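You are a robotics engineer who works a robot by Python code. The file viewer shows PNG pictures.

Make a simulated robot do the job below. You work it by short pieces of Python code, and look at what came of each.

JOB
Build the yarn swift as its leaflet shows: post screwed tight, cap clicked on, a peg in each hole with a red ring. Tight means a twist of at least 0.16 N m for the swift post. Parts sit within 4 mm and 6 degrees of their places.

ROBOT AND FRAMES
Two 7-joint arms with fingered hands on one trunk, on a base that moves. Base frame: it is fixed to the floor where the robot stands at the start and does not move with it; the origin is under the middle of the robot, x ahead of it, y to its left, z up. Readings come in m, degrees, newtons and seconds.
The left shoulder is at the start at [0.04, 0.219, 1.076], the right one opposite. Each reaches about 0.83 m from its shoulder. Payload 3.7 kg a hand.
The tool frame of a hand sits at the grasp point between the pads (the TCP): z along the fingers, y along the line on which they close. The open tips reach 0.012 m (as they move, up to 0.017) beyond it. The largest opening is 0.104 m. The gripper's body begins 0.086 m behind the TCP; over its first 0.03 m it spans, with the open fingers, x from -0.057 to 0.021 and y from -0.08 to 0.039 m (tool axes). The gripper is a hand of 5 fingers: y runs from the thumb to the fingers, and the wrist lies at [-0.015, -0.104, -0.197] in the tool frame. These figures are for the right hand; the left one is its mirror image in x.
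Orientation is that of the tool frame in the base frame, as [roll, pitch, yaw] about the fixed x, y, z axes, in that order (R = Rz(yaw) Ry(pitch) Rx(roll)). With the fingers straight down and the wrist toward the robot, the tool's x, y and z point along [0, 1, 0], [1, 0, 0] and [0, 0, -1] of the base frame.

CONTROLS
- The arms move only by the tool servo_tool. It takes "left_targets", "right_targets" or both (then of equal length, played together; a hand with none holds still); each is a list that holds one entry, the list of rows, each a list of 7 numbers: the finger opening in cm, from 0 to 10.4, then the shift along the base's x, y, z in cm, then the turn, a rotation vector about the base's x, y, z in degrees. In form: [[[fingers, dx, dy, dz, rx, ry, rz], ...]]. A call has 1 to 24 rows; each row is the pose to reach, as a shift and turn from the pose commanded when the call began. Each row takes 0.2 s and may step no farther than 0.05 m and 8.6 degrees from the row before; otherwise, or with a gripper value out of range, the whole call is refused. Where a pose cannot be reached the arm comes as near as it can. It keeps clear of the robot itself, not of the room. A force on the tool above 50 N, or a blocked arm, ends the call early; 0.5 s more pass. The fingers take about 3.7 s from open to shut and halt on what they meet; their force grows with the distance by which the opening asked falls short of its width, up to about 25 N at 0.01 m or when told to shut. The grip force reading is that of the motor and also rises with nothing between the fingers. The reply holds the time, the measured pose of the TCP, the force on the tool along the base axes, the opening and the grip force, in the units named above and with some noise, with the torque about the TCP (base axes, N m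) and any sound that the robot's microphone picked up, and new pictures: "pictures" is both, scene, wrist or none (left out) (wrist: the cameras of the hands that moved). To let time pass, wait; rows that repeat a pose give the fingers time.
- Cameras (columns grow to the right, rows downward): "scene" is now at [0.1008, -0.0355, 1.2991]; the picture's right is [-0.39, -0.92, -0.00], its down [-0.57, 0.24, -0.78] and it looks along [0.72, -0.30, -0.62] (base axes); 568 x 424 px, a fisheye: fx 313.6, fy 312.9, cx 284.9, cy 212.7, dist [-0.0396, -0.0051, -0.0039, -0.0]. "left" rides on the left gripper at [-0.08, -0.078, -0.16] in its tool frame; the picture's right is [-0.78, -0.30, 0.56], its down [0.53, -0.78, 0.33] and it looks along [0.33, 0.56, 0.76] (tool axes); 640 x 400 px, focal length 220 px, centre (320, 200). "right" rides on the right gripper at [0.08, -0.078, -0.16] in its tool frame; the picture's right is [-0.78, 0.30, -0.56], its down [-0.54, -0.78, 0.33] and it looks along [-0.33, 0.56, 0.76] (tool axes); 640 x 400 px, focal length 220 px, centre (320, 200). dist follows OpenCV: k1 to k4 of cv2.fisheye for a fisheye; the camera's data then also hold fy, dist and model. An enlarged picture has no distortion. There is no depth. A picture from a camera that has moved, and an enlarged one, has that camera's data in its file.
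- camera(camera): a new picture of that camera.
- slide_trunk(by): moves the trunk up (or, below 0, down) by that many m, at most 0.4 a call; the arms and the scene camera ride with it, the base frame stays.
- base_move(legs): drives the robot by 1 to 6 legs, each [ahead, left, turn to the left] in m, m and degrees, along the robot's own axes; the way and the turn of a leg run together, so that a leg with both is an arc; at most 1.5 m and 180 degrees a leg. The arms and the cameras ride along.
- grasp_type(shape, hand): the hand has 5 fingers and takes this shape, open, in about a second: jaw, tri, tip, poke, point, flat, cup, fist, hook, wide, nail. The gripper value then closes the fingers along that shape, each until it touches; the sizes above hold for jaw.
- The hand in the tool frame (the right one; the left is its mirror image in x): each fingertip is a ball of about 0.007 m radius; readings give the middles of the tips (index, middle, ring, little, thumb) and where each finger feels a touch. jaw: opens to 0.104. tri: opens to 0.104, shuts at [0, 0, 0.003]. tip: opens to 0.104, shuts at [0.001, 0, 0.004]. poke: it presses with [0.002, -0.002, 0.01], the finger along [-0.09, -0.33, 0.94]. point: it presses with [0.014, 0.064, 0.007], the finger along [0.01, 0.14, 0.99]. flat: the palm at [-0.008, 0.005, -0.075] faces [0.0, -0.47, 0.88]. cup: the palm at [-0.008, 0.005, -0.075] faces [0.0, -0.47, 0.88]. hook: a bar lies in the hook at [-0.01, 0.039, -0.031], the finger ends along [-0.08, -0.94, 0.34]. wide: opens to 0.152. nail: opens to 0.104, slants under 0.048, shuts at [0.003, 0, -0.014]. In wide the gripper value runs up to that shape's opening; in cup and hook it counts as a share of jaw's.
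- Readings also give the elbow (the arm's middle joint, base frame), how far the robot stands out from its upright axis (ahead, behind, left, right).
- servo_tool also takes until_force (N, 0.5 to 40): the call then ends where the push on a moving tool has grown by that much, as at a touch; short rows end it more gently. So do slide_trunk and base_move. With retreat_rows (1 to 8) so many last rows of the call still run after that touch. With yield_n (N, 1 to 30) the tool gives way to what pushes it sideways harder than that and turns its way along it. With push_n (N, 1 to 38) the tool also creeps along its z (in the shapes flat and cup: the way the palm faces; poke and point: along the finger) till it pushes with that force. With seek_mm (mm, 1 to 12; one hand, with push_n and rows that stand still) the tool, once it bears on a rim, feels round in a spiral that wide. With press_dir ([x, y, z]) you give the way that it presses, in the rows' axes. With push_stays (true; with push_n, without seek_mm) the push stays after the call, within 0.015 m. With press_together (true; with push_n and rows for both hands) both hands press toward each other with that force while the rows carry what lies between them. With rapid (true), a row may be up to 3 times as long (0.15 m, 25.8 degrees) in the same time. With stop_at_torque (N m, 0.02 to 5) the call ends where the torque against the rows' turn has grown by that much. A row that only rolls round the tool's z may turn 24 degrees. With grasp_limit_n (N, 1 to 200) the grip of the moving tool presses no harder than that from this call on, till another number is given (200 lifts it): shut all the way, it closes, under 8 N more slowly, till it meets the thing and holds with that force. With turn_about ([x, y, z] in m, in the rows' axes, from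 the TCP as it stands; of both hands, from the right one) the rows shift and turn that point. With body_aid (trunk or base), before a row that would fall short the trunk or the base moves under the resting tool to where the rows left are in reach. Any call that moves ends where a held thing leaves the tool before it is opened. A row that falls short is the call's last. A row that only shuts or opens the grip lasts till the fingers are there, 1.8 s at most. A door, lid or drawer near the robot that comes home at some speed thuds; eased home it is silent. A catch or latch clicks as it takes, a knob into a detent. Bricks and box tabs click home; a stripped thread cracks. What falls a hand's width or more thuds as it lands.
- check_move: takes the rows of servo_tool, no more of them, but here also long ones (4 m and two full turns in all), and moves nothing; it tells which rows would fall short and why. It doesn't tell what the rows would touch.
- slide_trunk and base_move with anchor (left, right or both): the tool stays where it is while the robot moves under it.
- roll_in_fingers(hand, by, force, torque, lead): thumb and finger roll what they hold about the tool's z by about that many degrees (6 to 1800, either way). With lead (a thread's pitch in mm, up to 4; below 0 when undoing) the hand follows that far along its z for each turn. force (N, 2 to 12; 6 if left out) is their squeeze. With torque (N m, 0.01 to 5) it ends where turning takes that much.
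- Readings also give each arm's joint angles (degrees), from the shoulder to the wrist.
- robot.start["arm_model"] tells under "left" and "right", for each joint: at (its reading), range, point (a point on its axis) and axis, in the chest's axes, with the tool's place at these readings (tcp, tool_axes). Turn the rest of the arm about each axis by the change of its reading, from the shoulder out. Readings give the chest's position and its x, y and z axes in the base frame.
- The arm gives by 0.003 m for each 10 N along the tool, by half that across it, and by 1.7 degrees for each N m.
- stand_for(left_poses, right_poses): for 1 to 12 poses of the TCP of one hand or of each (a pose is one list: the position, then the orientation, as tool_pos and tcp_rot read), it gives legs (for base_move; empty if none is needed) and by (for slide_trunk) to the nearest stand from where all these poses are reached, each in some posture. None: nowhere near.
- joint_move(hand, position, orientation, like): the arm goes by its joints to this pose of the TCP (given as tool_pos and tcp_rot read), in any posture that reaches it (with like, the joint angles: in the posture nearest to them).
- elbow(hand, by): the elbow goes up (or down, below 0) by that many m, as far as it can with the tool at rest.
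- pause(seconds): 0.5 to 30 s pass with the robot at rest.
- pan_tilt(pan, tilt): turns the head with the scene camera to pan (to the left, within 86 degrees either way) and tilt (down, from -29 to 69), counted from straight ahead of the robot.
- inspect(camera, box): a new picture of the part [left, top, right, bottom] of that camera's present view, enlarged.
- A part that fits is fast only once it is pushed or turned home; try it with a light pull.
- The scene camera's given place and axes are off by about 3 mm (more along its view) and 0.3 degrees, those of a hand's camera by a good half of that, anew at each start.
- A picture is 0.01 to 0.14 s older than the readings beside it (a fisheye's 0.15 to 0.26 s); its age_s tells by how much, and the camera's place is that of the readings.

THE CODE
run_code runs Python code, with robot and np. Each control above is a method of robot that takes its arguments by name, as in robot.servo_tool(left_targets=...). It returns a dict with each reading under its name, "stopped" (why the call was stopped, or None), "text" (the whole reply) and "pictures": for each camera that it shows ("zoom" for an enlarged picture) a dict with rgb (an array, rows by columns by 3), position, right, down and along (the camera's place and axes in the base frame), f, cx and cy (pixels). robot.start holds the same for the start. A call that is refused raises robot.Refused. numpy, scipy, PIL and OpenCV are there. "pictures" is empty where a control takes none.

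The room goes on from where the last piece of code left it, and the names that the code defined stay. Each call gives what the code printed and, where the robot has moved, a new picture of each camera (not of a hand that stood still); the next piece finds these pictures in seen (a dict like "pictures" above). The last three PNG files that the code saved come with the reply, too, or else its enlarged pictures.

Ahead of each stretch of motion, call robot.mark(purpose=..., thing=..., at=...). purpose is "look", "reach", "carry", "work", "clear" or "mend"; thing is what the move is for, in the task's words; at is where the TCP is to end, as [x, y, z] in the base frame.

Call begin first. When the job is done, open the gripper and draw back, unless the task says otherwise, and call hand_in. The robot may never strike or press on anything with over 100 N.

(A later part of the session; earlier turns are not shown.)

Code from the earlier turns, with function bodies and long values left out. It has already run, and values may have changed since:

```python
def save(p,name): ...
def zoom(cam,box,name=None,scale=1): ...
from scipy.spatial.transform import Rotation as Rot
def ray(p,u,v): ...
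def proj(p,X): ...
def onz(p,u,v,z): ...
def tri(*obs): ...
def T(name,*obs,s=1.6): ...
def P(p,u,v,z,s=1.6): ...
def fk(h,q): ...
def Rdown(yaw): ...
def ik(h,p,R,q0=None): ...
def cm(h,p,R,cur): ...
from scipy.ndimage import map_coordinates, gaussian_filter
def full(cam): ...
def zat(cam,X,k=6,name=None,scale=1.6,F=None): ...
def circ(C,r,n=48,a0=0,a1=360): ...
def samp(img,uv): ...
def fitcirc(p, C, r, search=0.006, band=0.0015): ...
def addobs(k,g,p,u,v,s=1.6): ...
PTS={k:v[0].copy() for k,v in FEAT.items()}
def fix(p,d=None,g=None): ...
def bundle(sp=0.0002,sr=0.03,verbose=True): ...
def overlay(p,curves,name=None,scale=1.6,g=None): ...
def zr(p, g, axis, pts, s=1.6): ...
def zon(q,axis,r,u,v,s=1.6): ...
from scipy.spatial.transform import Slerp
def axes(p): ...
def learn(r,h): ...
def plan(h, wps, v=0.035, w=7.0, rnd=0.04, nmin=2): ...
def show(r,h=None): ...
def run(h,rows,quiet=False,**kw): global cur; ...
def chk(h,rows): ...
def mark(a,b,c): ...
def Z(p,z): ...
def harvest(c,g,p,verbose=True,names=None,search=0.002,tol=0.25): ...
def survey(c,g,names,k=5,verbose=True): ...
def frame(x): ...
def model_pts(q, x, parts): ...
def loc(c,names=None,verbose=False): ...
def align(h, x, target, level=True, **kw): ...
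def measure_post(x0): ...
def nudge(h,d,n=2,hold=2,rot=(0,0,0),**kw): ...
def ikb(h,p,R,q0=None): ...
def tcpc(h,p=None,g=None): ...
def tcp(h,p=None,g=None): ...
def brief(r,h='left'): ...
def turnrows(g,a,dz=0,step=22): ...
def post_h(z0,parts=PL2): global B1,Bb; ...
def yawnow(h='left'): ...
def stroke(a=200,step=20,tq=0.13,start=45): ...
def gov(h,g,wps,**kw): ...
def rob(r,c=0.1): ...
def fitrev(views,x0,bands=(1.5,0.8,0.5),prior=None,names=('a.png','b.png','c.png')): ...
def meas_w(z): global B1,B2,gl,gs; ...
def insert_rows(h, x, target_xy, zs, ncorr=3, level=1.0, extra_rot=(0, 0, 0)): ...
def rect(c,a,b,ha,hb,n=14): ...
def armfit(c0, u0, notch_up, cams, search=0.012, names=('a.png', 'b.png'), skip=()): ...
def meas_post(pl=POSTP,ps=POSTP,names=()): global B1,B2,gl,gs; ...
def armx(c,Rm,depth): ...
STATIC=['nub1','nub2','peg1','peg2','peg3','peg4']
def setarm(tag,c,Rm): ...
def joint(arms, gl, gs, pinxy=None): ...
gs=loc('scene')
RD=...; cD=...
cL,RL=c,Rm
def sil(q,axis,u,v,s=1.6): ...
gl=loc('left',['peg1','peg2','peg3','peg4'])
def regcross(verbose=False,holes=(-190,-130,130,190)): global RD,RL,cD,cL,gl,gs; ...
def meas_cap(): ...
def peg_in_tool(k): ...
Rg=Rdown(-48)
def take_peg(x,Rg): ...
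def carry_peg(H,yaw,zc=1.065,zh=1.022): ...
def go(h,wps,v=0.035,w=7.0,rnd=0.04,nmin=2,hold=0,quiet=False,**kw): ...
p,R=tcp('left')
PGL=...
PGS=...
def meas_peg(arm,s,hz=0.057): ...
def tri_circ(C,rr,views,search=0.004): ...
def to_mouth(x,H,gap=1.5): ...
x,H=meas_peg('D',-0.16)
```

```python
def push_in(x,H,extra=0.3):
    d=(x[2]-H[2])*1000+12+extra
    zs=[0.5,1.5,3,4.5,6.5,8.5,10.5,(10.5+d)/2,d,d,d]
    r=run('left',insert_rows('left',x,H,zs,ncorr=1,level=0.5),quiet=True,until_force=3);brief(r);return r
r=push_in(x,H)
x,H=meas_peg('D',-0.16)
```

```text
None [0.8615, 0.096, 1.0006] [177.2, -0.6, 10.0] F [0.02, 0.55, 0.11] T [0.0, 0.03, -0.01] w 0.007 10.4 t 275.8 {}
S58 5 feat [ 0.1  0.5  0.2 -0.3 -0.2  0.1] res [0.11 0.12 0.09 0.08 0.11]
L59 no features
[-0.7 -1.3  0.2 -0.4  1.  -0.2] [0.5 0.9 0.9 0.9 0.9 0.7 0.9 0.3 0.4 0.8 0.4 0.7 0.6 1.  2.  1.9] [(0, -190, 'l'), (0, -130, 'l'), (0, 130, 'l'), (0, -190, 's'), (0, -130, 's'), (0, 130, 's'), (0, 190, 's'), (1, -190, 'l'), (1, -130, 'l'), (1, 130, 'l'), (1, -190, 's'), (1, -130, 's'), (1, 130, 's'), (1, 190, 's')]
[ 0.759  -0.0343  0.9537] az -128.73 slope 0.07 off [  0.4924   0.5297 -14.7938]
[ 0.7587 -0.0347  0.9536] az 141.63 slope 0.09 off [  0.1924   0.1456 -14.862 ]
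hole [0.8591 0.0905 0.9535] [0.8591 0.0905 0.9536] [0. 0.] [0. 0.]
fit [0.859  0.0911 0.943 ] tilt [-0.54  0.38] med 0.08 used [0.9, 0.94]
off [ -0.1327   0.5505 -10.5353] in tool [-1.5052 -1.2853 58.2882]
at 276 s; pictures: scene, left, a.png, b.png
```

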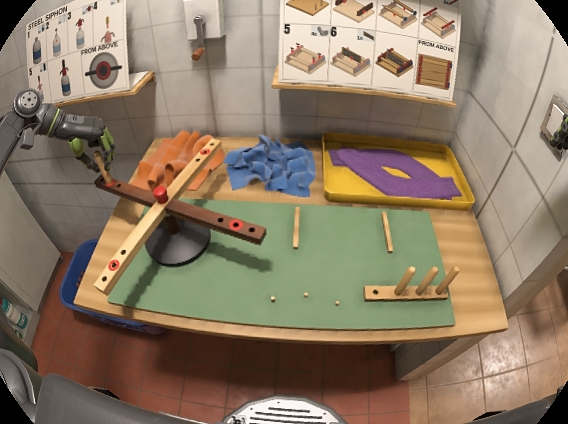

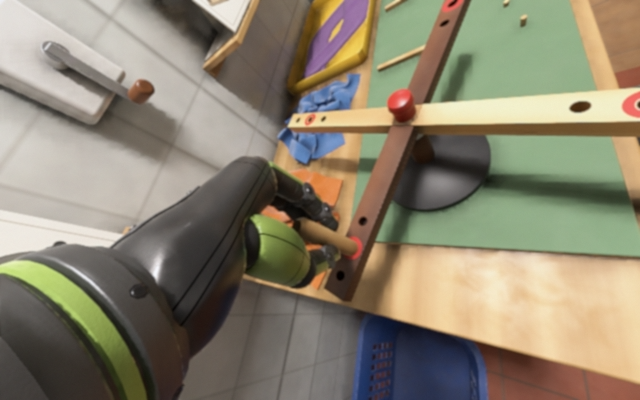

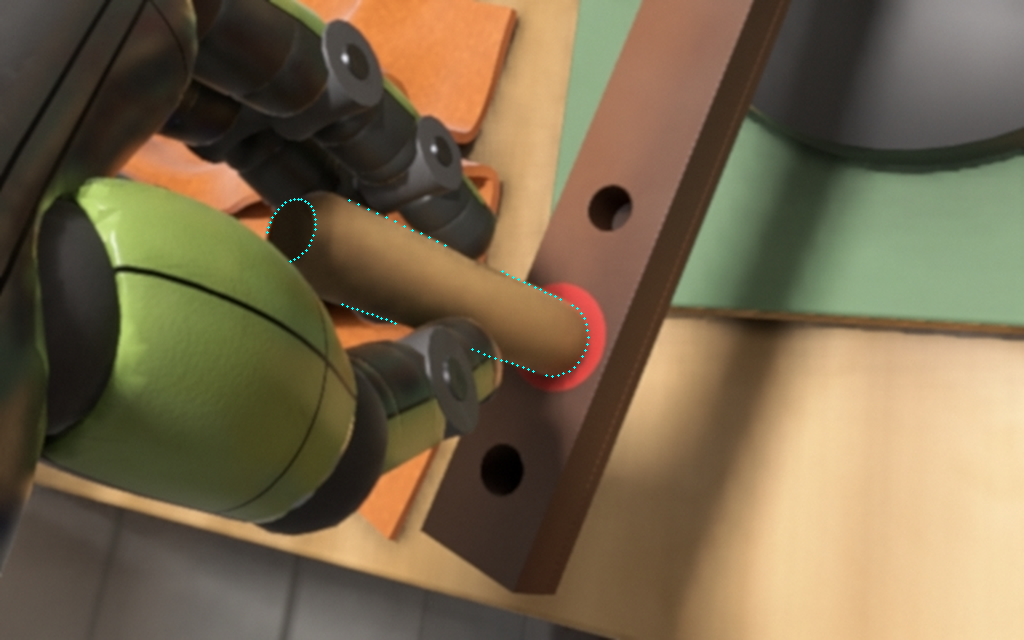

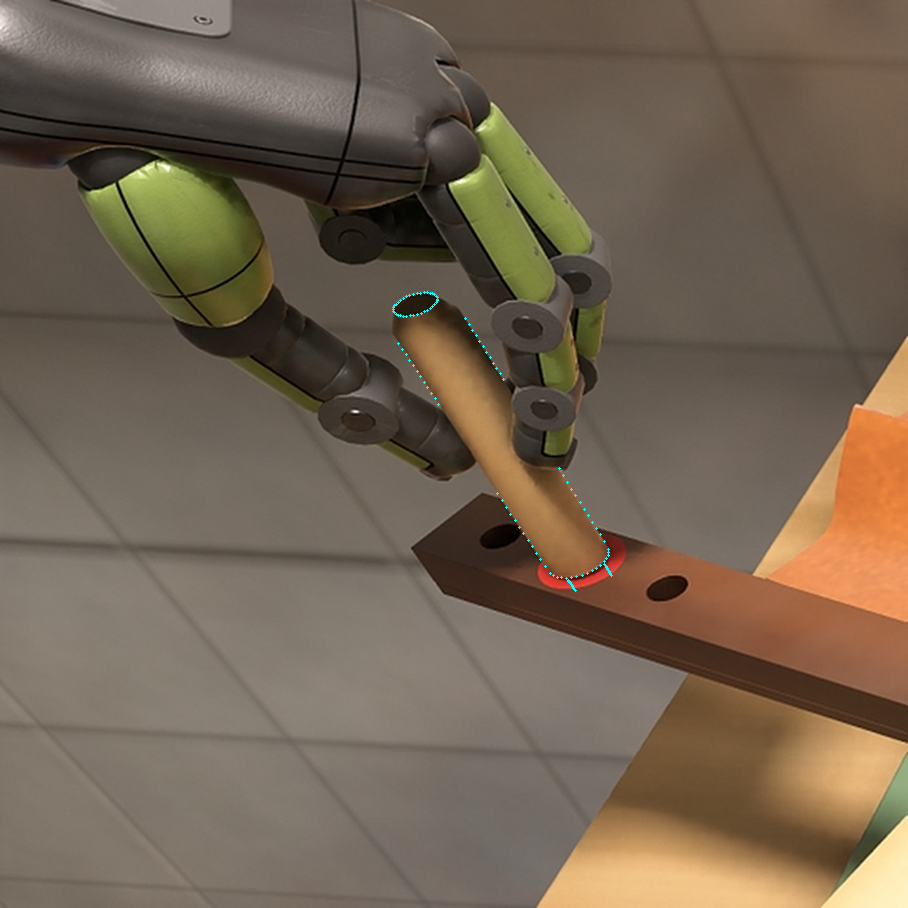

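```python
def seat_release(x,H):
    d=max(0,(x[2]-H[2])*1000+12.5)/10
    p,R=tcp('left')
    if d>0.08: r=run('left',[[0,0,0,-d/2,0,0,0],[0,0,0,-d,0,0,0]],quiet=True,until_force=3);brief(r)
    mark('clear','peg',Z(p,1.075))
    r=run('left',[[3.4,0,0,0,0,0,0]],quiet=True);brief(r)
def to_rack(k,H,Rg,f=0.6):
    p,R=tcp('left');X=PTS[k];mark('reach','peg',Z(X,0.893))
    Rmid=Slerp([0,1],Rot.from_matrix([R,Rg]))(f).as_matrix()
    r=go('left',[(Z(H,1.095),None,3.4),(Z(p+(X-p)*f,1.075),Rmid,3.4),(Z(X,0.99),Rg,3.2),(Z(X,0.952),None,3.2)],v=0.04,rnd=0.03,hold=3,quiet=True);brief(r);print(r['left_elbow'],r['left_joint angles'])
def check_peg(arm,s,name='b.png'):
    c_,R_=(cD,RD) if arm=='D' else (cL,RL);H=c_+R_@[s,0,0];B=zat('scene',H+[0,0,0.04],7)
    x=fitrev([(B,gs,[('c',.097,.005,-180,170),('s',.014,.089,.008,(1,-1)),('c',.012,.008,-80,80)])],[*(H-[0,0,0.012]),0,0],bands=(4,2.5,1.5,.8,.5),prior=[.0001,.0001,1,.05,.05],names=(name,));print('seat',arm,s,(x[:3]-H)*1000)
seat_release(x,H)
to_rack('peg2',H,Rg)
x=peg_in_tool('peg2')
zat('scene',H+[0,0,0.04],5,'b.png');
```

```text
None [0.8611, 0.0935, 0.9978] [177.2, -0.6, 10.0] F [-0.6, 0.5, 0.7] T [-0.02, 0.01, 0.0] w 0.0071 10.1 t 276.7 {}
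None [0.861, 0.0938, 0.9978] [177.2, -0.6, 10.0] F [-0.05, 0.12, 0.04] T [-0.01, 0.02, 0.02] w 0.0348 0.0 t 278.2 {}
None [0.4965, -0.4155, 0.9497] [-179.6, -0.1, 42.2] F [0.07, -0.06, -0.01] T [0.0, -0.04, 0.01] w 0.0327 0.0 t 283.7 {}
[0.6083, -0.0896, 1.1651] [93.1, -6.2, -92.3, 100.9, 55.8, -82.6, 85.5]
fit [ 0.4944 -0.4183  0.9306] tilt [-0.24  0.1 ] med 0.072 used [0.94]
peg top in tool [ 0.2729 -0.6431 19.9272]
at 284 s; pictures: scene, left, a.png, b.png
```

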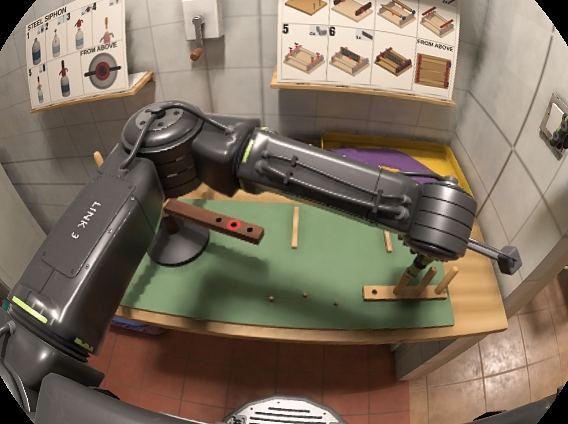

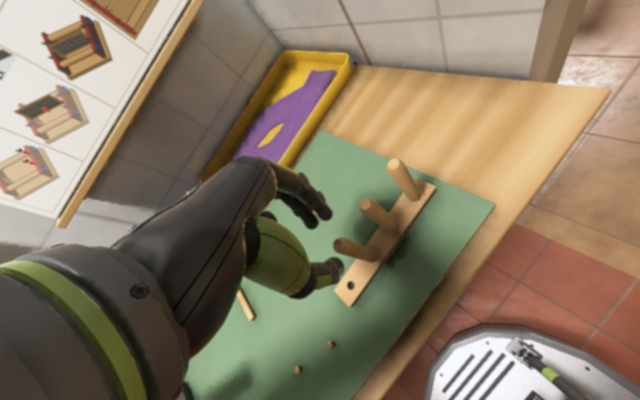

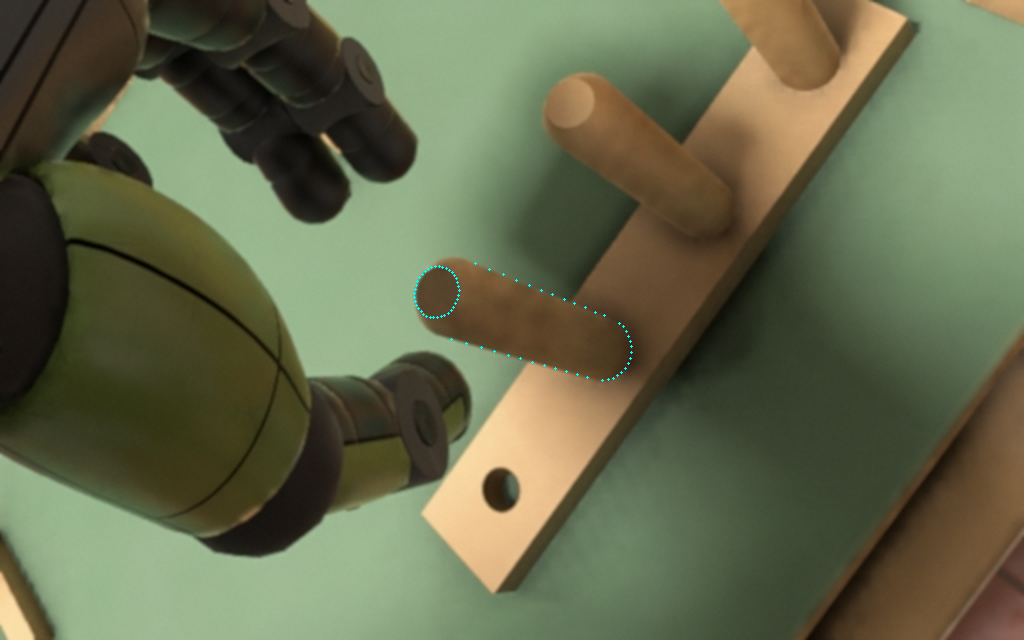

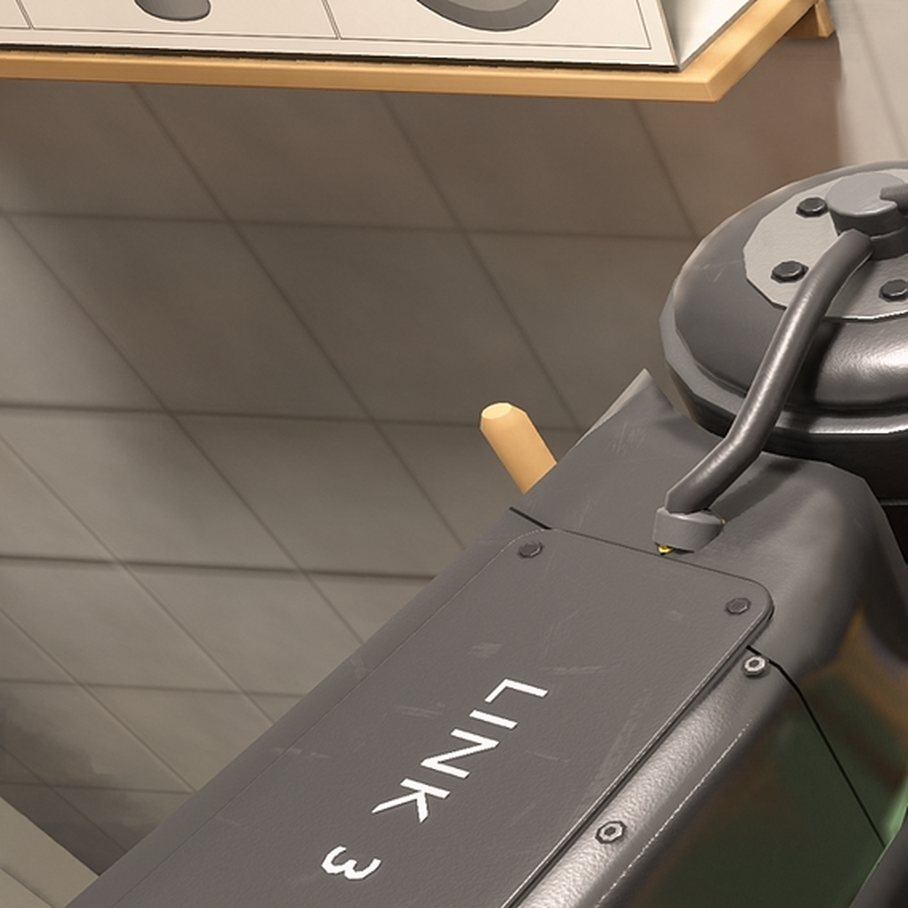

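```python
r=take_peg(x,Rg);assert 0.005<r['left_grip_width']<0.012
STATIC.remove('peg2')
H=cL+RL@[-0.16,0,0];print(H)
r=carry_peg(H,-85,zc=1.045,zh=1.021)
x,H=meas_peg('L',-0.16)
check_peg('D',-0.16,'c.png')
```

```text
None [0.4949, -0.4134, 0.8942] [179.8, 0.0, 41.8] F [0.3, 0.6, -0.1] T [-0.02, -0.03, 0.03] w 0.0248 0.0 t 285.3 {}
None [0.4947, -0.4135, 0.8942] [179.8, 0.1, 41.8] F [0.02, -0.05, 0.2] T [-0.01, 0.0, 0.0] w 0.005 7.1 t 287.2 {}
[[-0.0078, 0.0068, 0.0043], [0.004, 0.0037, 0.0037], None, None, [0.0001, -0.0065, 0.0033]] [[-0.0091, 0.0119, 0.0041], [0.0096, 0.0064, 0.0027], [0.0253, -0.0066, -0.0618], [0.036, -0.0081, -0.0688], [0.0021, -0.0122, 0.0024]]
Traceback (most recent call last):
  File "code76", line 2, in <module>
    r=take_peg(x,Rg);assert 0.005<r['left_grip_width']<0.012
                            ^^^^^^^^^^^^^^^^^^^^^^^^^^^^^^^^
AssertionError
at 287 s; pictures: scene, left
```

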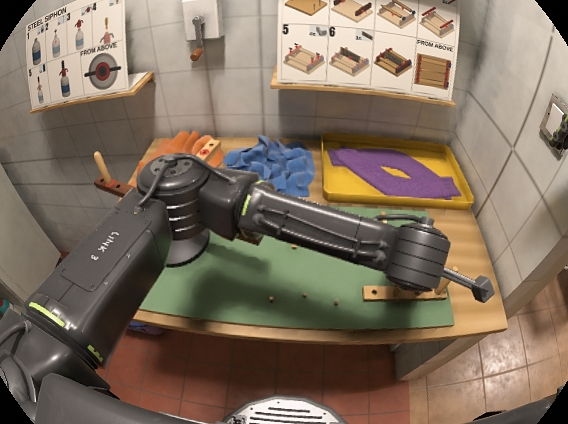

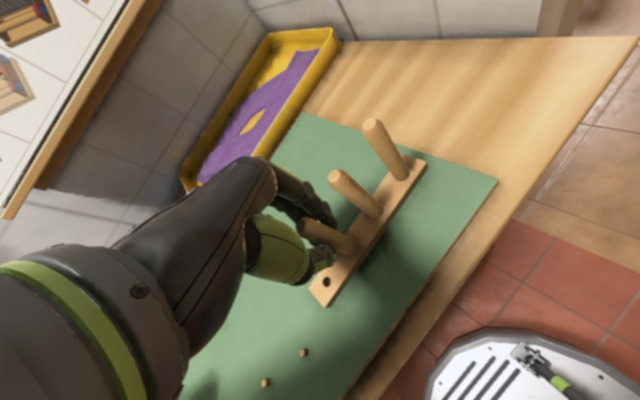

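```python
def carry_peg(H,yaw,zc=1.065,zh=1.022):
    p,R=tcp('left');mark('carry','peg',Z(H,1.0))
    r=go('left',[(p+[0,0,0.018],None,0)],v=0.006,quiet=True,until_force=5);brief(r);print(r.get('left_touch'))
    assert not r['stopped'] and sum(t is not None for t in r['left_touch'])==3
    cx=np.mean([r['left_touch'][0][0],r['left_touch'][1][0]])
    Rh=Rdown(yaw);t=Z(H,zh)-Rh@[cx-0.0005,-0.001,0]
    r=go('left',[(Z(p+(t-p)*0.06,0.99),None,0),(Z(p+(t-p)*0.3,zc),None,0),(Z(t,zc-0.005),Rh,0),(t,None,0)],v=0.04,rnd=0.035,hold=3,quiet=True);brief(r);print(r['left_elbow'],r['left_joint angles'],'left_mean force' in r,r.get('left_touch'));return r
STATIC.remove('peg2')
H=cL+RL@[-0.16,0,0];print(H)
r=carry_peg(H,-85,zc=1.05,zh=1.022)
x,H=meas_peg('L',-0.16,0.059)
check_peg('D',-0.16,'c.png')
```

```text
[ 0.8841 -0.134   0.9533]
None [0.4956, -0.4153, 0.9124] [179.7, 0.1, 41.8] F [0.4, 0.4, -0.5] T [0.03, -0.01, 0.0] w 0.0045 7.0 t 288.7 {}
[[-0.0085, 0.0072, 0.0054], [0.0039, 0.0035, 0.0029], None, None, [-0.0008, -0.0067, 0.0025]]
None [0.8889, -0.1346, 1.0213] [-179.8, -0.1, 5.4] F [0.03, 0.3, 0.0] T [0.03, 0.0, 0.01] w 0.005 10.1 t 293.4 {}
[0.6552, 0.1267, 1.1402] [85.9, 34.1, -62.2, 52.1, 97.5, -81.7, -45.5] True [[-0.0087, 0.0081, 0.0034], [0.0031, 0.0037, 0.0037], None, None, [-0.0008, -0.0067, 0.0036]]
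S60 4 feat [ 0.1  0.4  0.3 -0.5 -0.1  0.1] res [0.16 0.22 0.09 0.07]
L61 1 feat [-0.  -0.6 -0.4  0.8  0.4 -0.7] res [0.02]
[-1.2 -0.5 -0.9  0.2  0.3  0.1] [0.4 0.3 0.1 0.4 0.5 0.8 1.  0.2 0.8 1.  1.  1.2 1.9 0.9] [(0, 130, 'l'), (0, 190, 'l'), (0, -190, 's'), (0, -130, 's'), (0, 130, 's'), (0, 190, 's'), (1, -130, 'l'), (1, -190, 's'), (1, -130, 's'), (1, 130, 's'), (1, 190, 's')]
[ 0.7589 -0.0342  0.9538] az -129.05 slope 0.31 off [  0.3848   0.6348 -14.6583]
[ 0.7583 -0.0348  0.954 ] az 141.43 slope 0.24 off [ -0.1544   0.0133 -14.4732]
hole [ 0.8834 -0.1345  0.9533] [ 0.8823 -0.1343  0.9538] [0.0007 0.0007] [0.0001 0.0001]
fit [ 0.8863 -0.1326  0.9615] tilt [3.09 0.49] med 0.009 used [0.55, 0.55]
off [2.8343 1.934  8.2015] in tool [-1.2889 -1.867  61.3025]
fit [0.8597 0.0901 0.9378] tilt [-1.69  3.21] med 0.066 used [0.8]
seat D -0.16 [ -0.0096   0.0147 -15.1864]
at 293 s; pictures: scene, left, a.png, b.png, c.png
```

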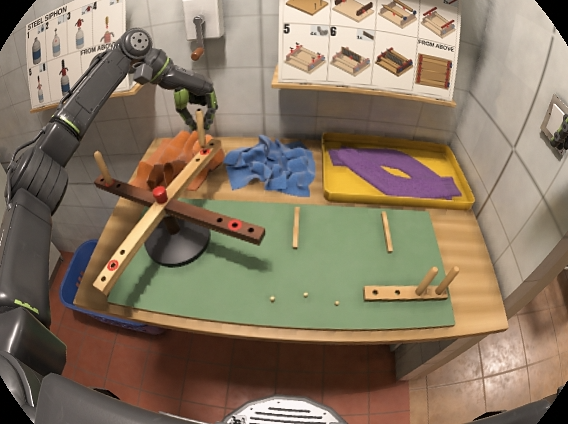

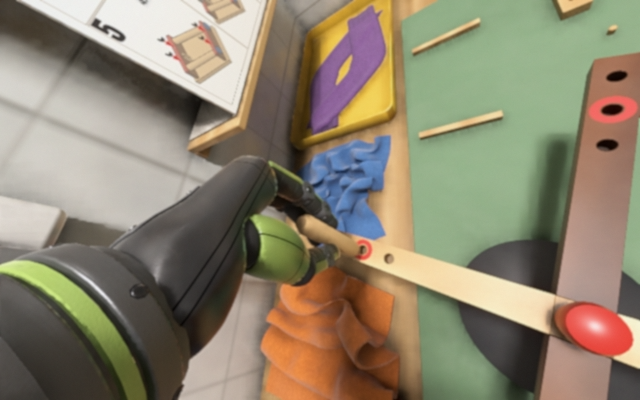

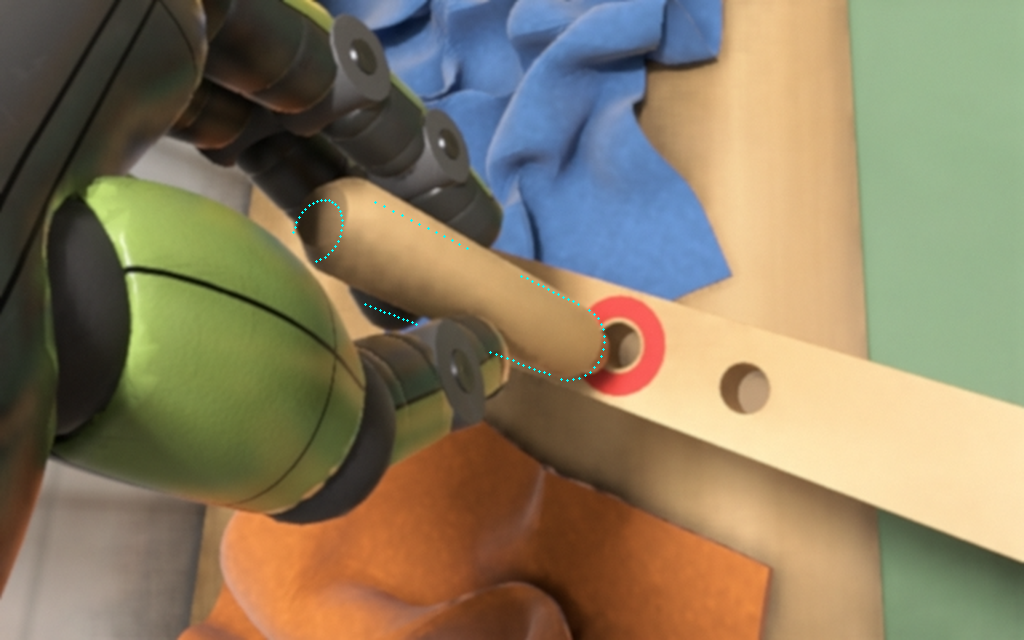

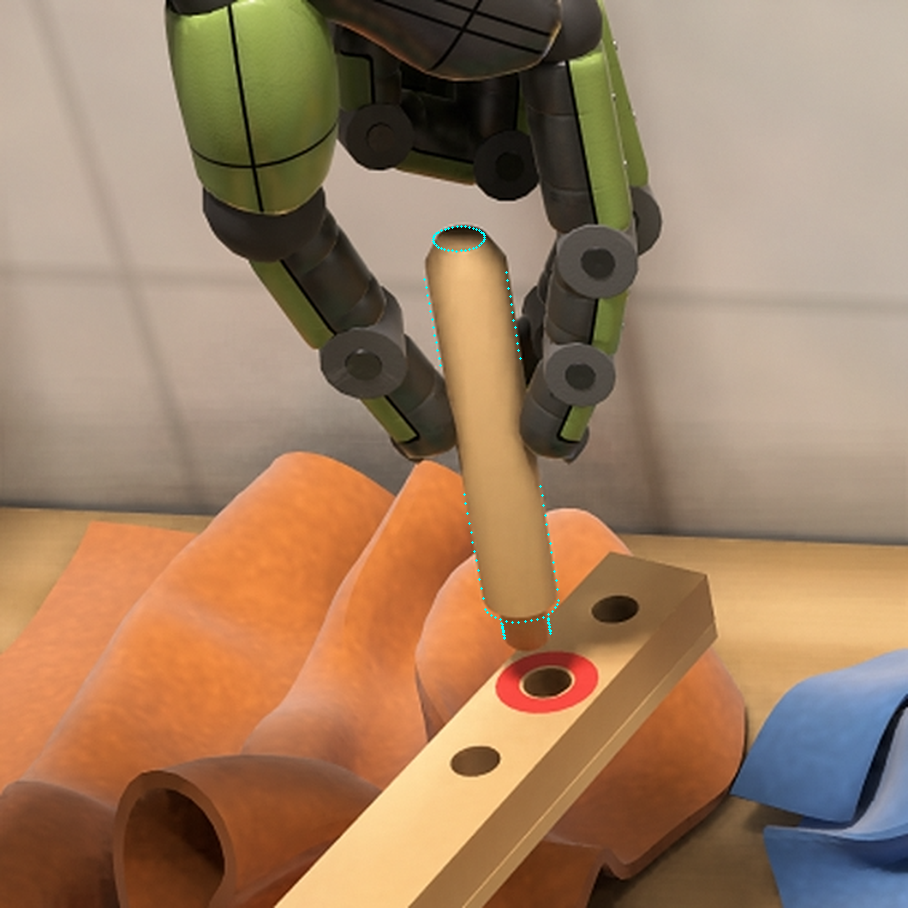

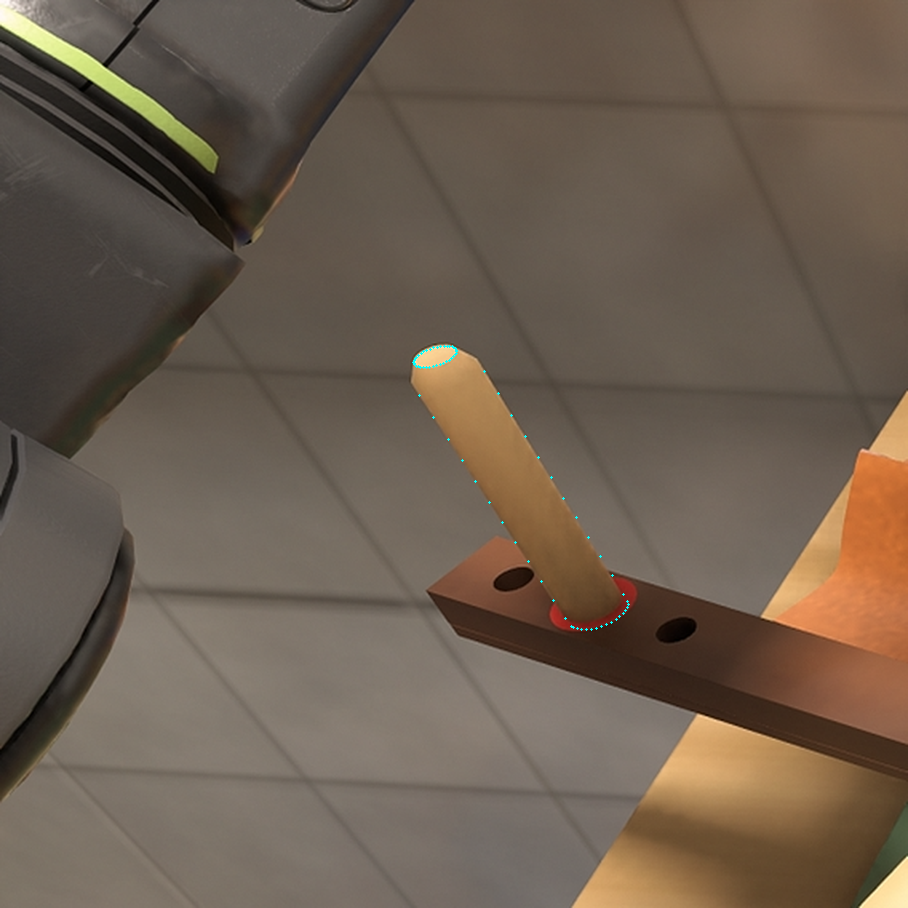

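```python
p,R=tcp('left',g=gl);A=zat('left',p-[0,0,0.03],3);B=zat('scene',p-[0,0,0.022],7)
qa,qb=fix(A,g=gl),fix(B,g=gs)
top=T('top',(qa,319,222),(qb,460,237));sh=T('sh',(qa,569,343),(qb,520,599));T('hole',(qa,620,346),(qb,547,682));T('h130',(qa,745,388),(qb,475,761));print(cL+RL@[-0.13,0,0],H)
a=(top-sh)/np.linalg.norm(top-sh);print(a,np.linalg.norm(top-sh))
x=fitrev([(A,gl,PGL),(B,gs,PGS)],[*(sh-0.012*a),-a[1],a[0]],bands=(1.5,1.2,.8,.6,.5));print('off',(x[:3]-H)*1000,'in tool',R.T@(x[:3]-p)*1000)
```

```text
top [ 0.8855 -0.1382  1.0597] [0.1589 0.1589]
sh [ 0.8865 -0.133   0.9741] [0.0304 0.0304]
hole [ 0.883  -0.1344  0.9538] [0.1141 0.1141]
h130 [ 0.8598 -0.1158  0.9535] [0.0708 0.0708]
[ 0.86   -0.1158  0.9534] [ 0.8834 -0.1345  0.9533]
[-0.0114 -0.0601  0.9981] 0.08572396193483046
fit [ 0.8862 -0.1325  0.9633] tilt [ 3.45 -1.38] med 0.067 used [0.7, 0.92]
off [2.7584 1.9952 9.9899] in tool [-1.3568 -1.9434 59.5144]
at 293 s; pictures: a.png, b.png
```

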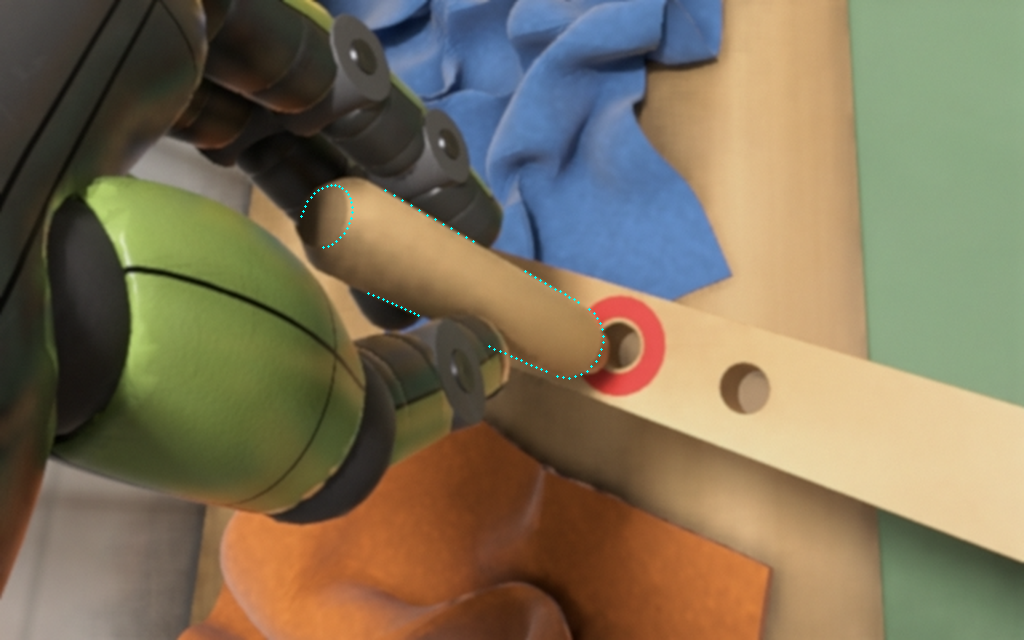

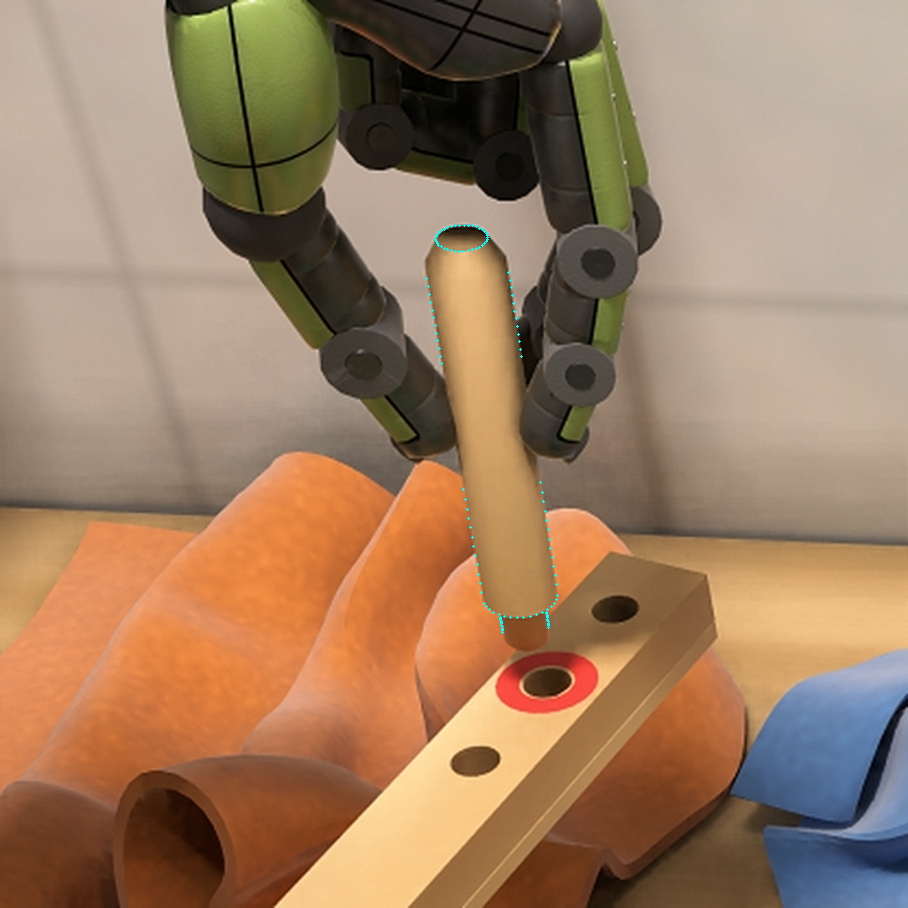

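```python
import io,contextlib
def score(views,x):
    s=0
    for p_,g,parts in views:
        q=fix(p_,g=g);img=gaussian_filter(np.sqrt(p_['rgb'].astype(float)),(0.8,0.8,0));uv,n,k=model_pts(q,x,parts)
        s+=np.minimum(np.linalg.norm(samp(img,uv+n)-samp(img,uv-n),axis=1),2.5).mean()
    return s
def keep(x):
    global INH
    p,R=tcp('left',g=gl);INH=(R.T@(x[:3]-p),R.T@frame(x)[:,2])
def meas_peg(arm,s,fresh=False):
    regcross();c_,R_=(cD,RD) if arm=='D' else (cL,RL);H=c_+R_@[s,0,0]
    p,R=tcp('left',g=gl);A=zat('left',p-[0,0,0.03],3);B=zat('scene',p-[0,0,0.022],7);V=[(A,gl,PGL),(B,gs,PGS)]
    if fresh:
        cand=[]
        for ax_ in (-0.04,0,0.04):
            for ay in (-0.01,0.03,0.07):
                a=R@np.array([ax_,ay,-1]);a/=np.linalg.norm(a);o=p+R@[-0.0015,0.0008,0.0035]-0.055*a
                with contextlib.redirect_stdout(io.StringIO()): xx=fitrev(V,[*o,-a[1],a[0]],bands=(2.5,1.5,1,.6),names=())
                cand.append((score(V,xx),xx))
        x0=max(cand,key=lambda t:t[0])[1]
    else:
        a=R@INH[1];x0=[*(p+R@INH[0]),-a[1],a[0]]
    x=fitrev(V,x0,bands=(1.5,1.2,.8,.5));print('hole',H,'off',(x[:3]-H)*1000,'in tool',R.T@(x[:3]-p)*1000);keep(x)
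    return x,H
keep(x);H=np.array([0.8832,-0.1345,0.9535])
to_mouth(x,H)
x,H=meas_peg('L',-0.16)
```

```text
None [0.8855, -0.1313, 1.0123] [176.6, 1.7, 4.9] F [0.05, 0.21, 0.47] T [0.0, -0.03, 0.02] w 0.005 9.9 t 294.5 {}
S62 4 feat [ 0.1  0.4  0.4 -0.5 -0.1  0.1] res [0.16 0.21 0.1  0.07]
L63 1 feat [-0.4  0.   0.5 -0.3 -0.9 -0.2] res [0.02]
[-0.7 -0.4  0.9  0.3 -0.1  0.5] [0.4 0.6 0.4 1.2 1.6 0.5 1.1 0.  0.5 0.9 0.8 0.9 1.7 1. ] [(0, 130, 'l'), (0, 190, 'l'), (0, -190, 's'), (0, -130, 's'), (0, 130, 's'), (0, 190, 's'), (1, -130, 'l'), (1, -190, 's'), (1, -130, 's'), (1, 130, 's'), (1, 190, 's')]
[ 0.7588 -0.0342  0.9539] az -129.07 slope 0.35 off [  0.2606   0.6405 -14.5537]
[ 0.7584 -0.0347  0.9539] az 141.42 slope 0.21 off [ -0.1148   0.0568 -14.5395]
fit [ 0.8821 -0.1358  0.955 ] tilt [-0.31 -0.12] med 0.082 used [0.75, 0.98]
hole [ 0.8835 -0.1345  0.9533] off [-1.3701 -1.2208  1.6437] in tool [-1.0294 -1.72   59.9999]
at 295 s; pictures: scene, left, a.png, b.png
```

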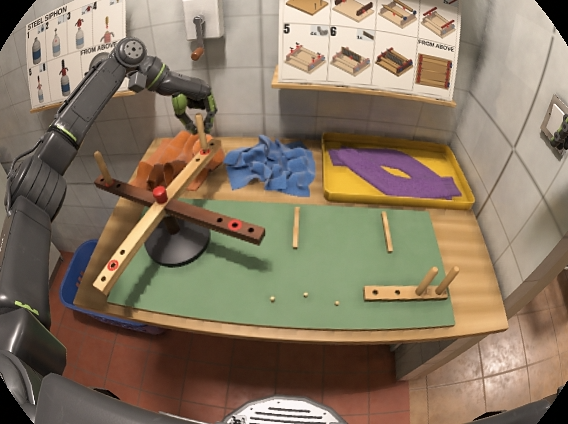

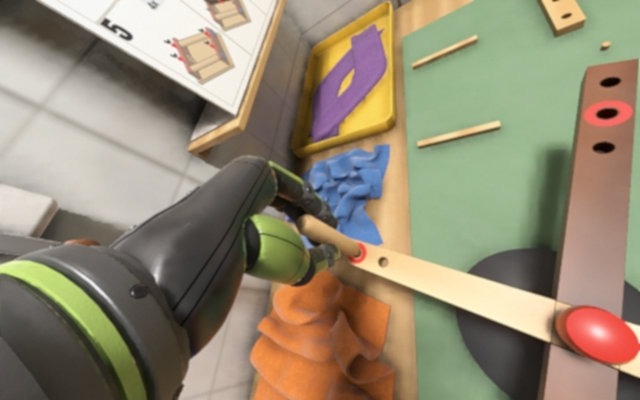

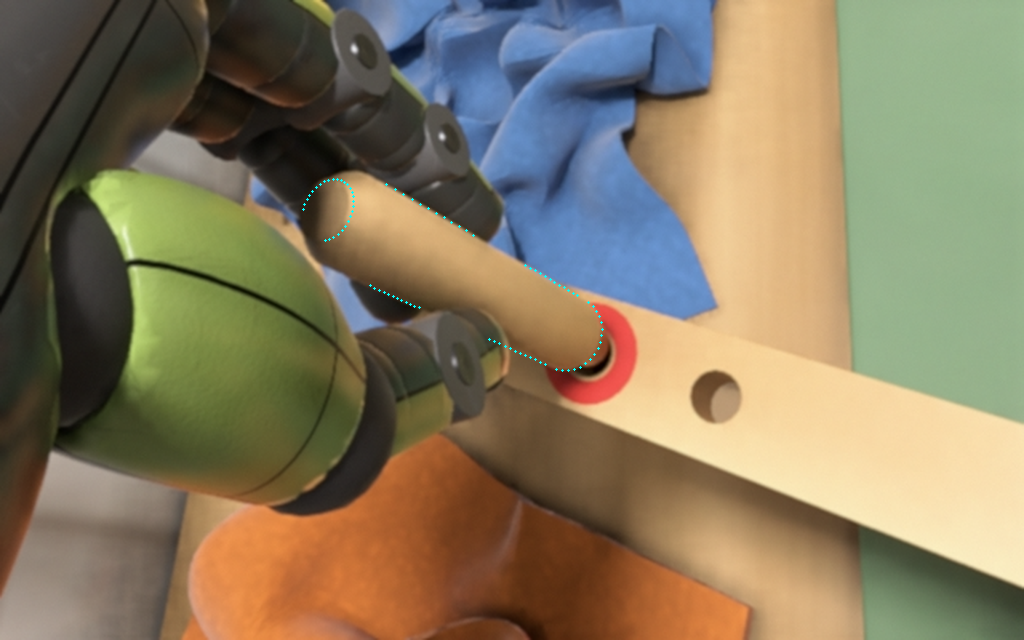

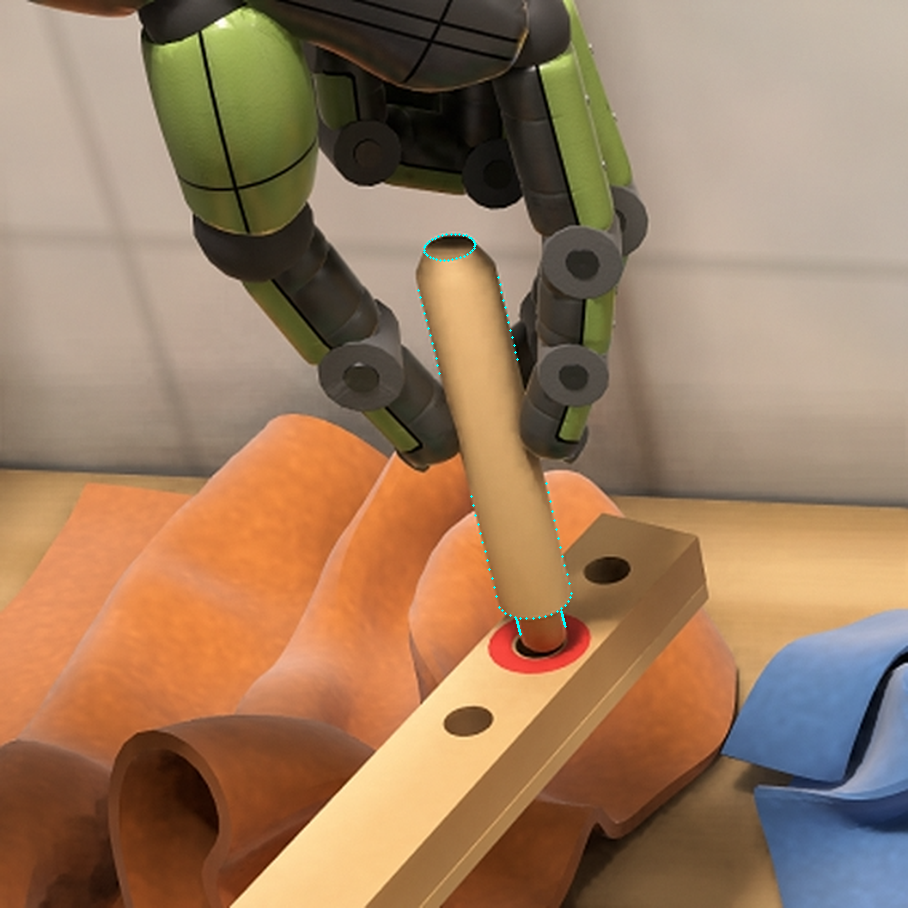

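```python
r=push_in(x,Z(x[:3]+0.75*(H-x[:3]),H[2]),extra=1.2)
x,H=meas_peg('L',-0.16)
```

```text
None [0.8876, -0.131, 0.9979] [176.6, 1.7, 4.9] F [0.22, 0.08, -0.47] T [-0.01, 0.0, 0.0] w 0.005 10.0 t 296.9 {}
S64 4 feat [ 0.1  0.4  0.1 -0.5 -0.1  0.2] res [0.17 0.22 0.08 0.07]
L65 1 feat [ 0.3  0.  -0.4  0.2  0.8  0.2] res [0.01]
[-1.3 -0.8  0.7 -1.   2.1 -0. ] [2.5 1.  0.7 0.7 0.8 0.7 0.6 0.7 0.4 1.  1.1 1.3 1.5 0.6] [(0, 130, 'l'), (0, 190, 'l'), (0, -190, 's'), (0, -130, 's'), (0, 130, 's'), (0, 190, 's'), (1, -130, 'l'), (1, -190, 's'), (1, -130, 's'), (1, 130, 's'), (1, 190, 's')]
[ 0.7587 -0.0343  0.9542] az -128.85 slope 0.36 off [  0.1925   0.5374 -14.25  ]
[ 0.7586 -0.035   0.9542] az 141.75 slope 0.82 off [  0.1107  -0.2078 -14.2276]
fit [ 0.8841 -0.1342  0.9407] tilt [-0.37 -0.54] med 0.061 used [0.77, 0.92]
hole [ 0.8843 -0.134   0.9519] off [ -0.1154  -0.1318 -11.254 ] in tool [-0.369  -1.5056 59.2588]
at 297 s; pictures: scene, left, a.png, b.png
```

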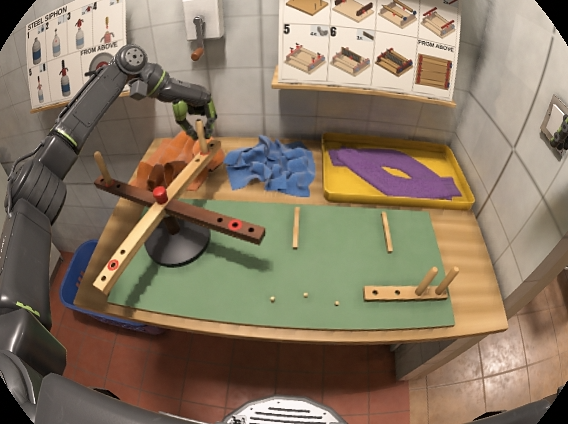

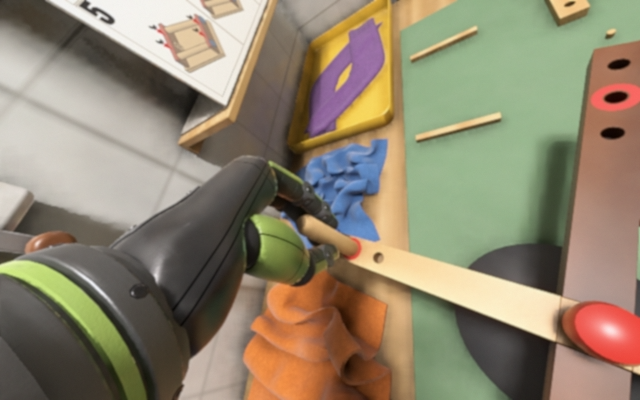

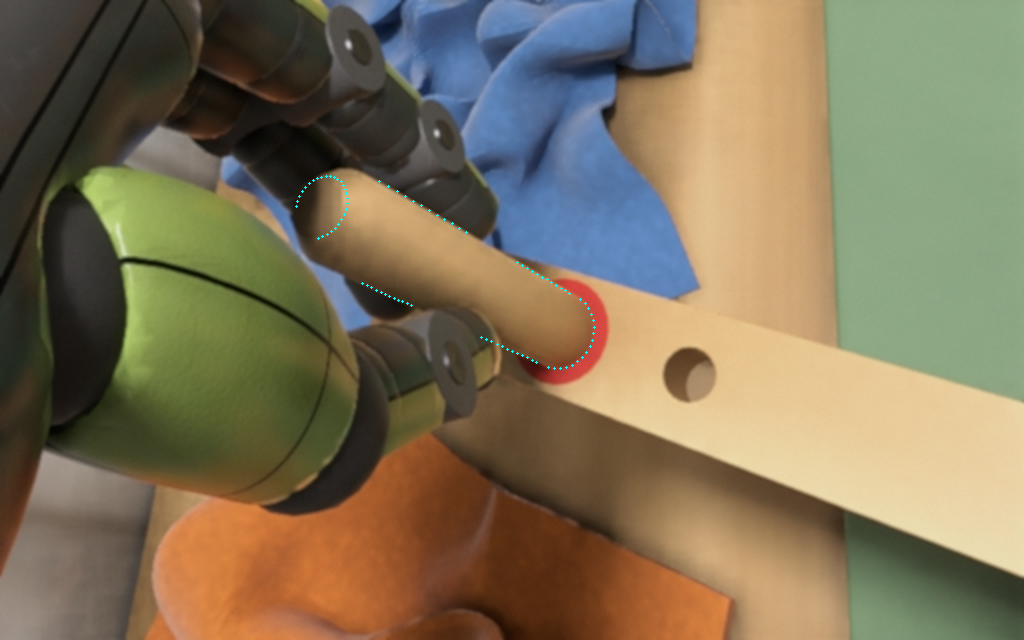

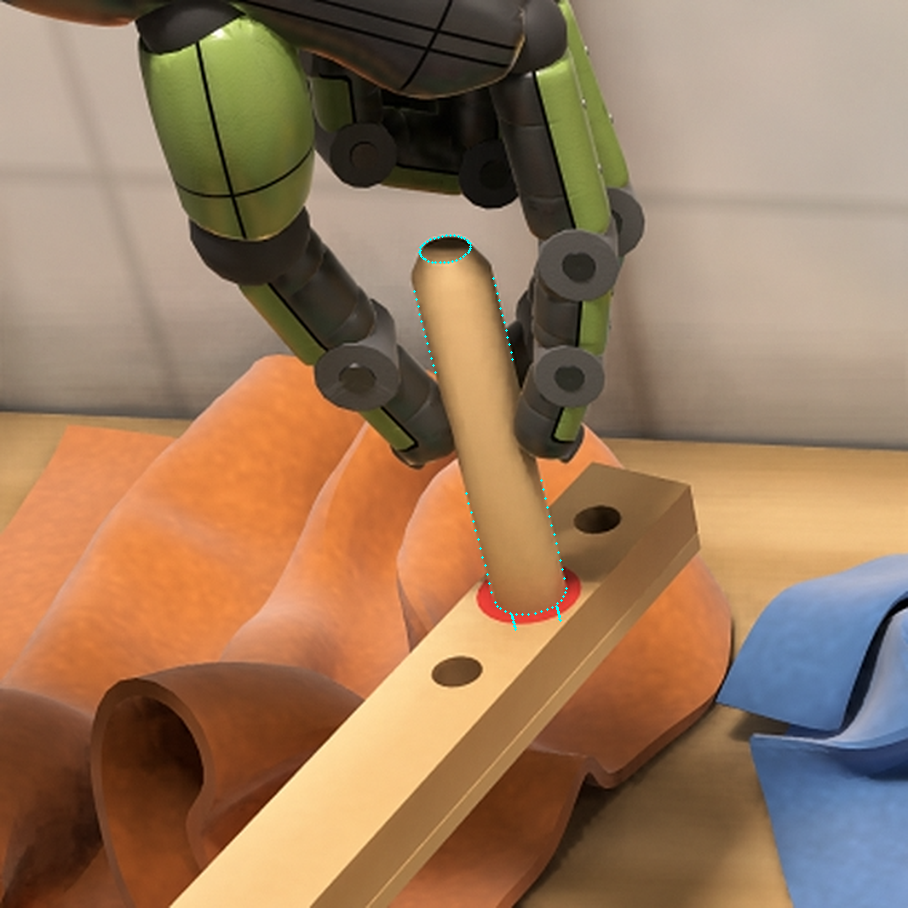

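```python
def release():
    p,R=tcp('left');mark('clear','peg',Z(p,1.075))
    r=run('left',[[3.4,0,0,0,0,0,0]],quiet=True);brief(r)
release()
Rg=Rdown(-54)
to_rack('peg3',H,Rg,f=0.5)
x=peg_in_tool('peg3')
```

```text
None [0.8876, -0.1309, 0.998] [176.6, 1.7, 4.9] F [0.07, -0.09, -0.02] T [0.0, -0.02, -0.04] w 0.0345 0.0 t 298.3 {}
None [0.4785, -0.4599, 0.949] [-179.9, 0.0, 35.9] F [0.56, -0.25, 0.31] T [-0.01, -0.01, -0.02] w 0.0322 0.1 t 303.0 {}
[0.5906, -0.1182, 1.1497] [90.2, -12.3, -90.3, 92.0, 54.4, -79.5, 76.5]
fit [ 0.4795 -0.4609  0.9302] tilt [-0.08  0.11] med 0.07 used [0.96]
peg top in tool [ 1.147   0.2436 20.3886]
at 303 s; pictures: scene, left, a.png
```

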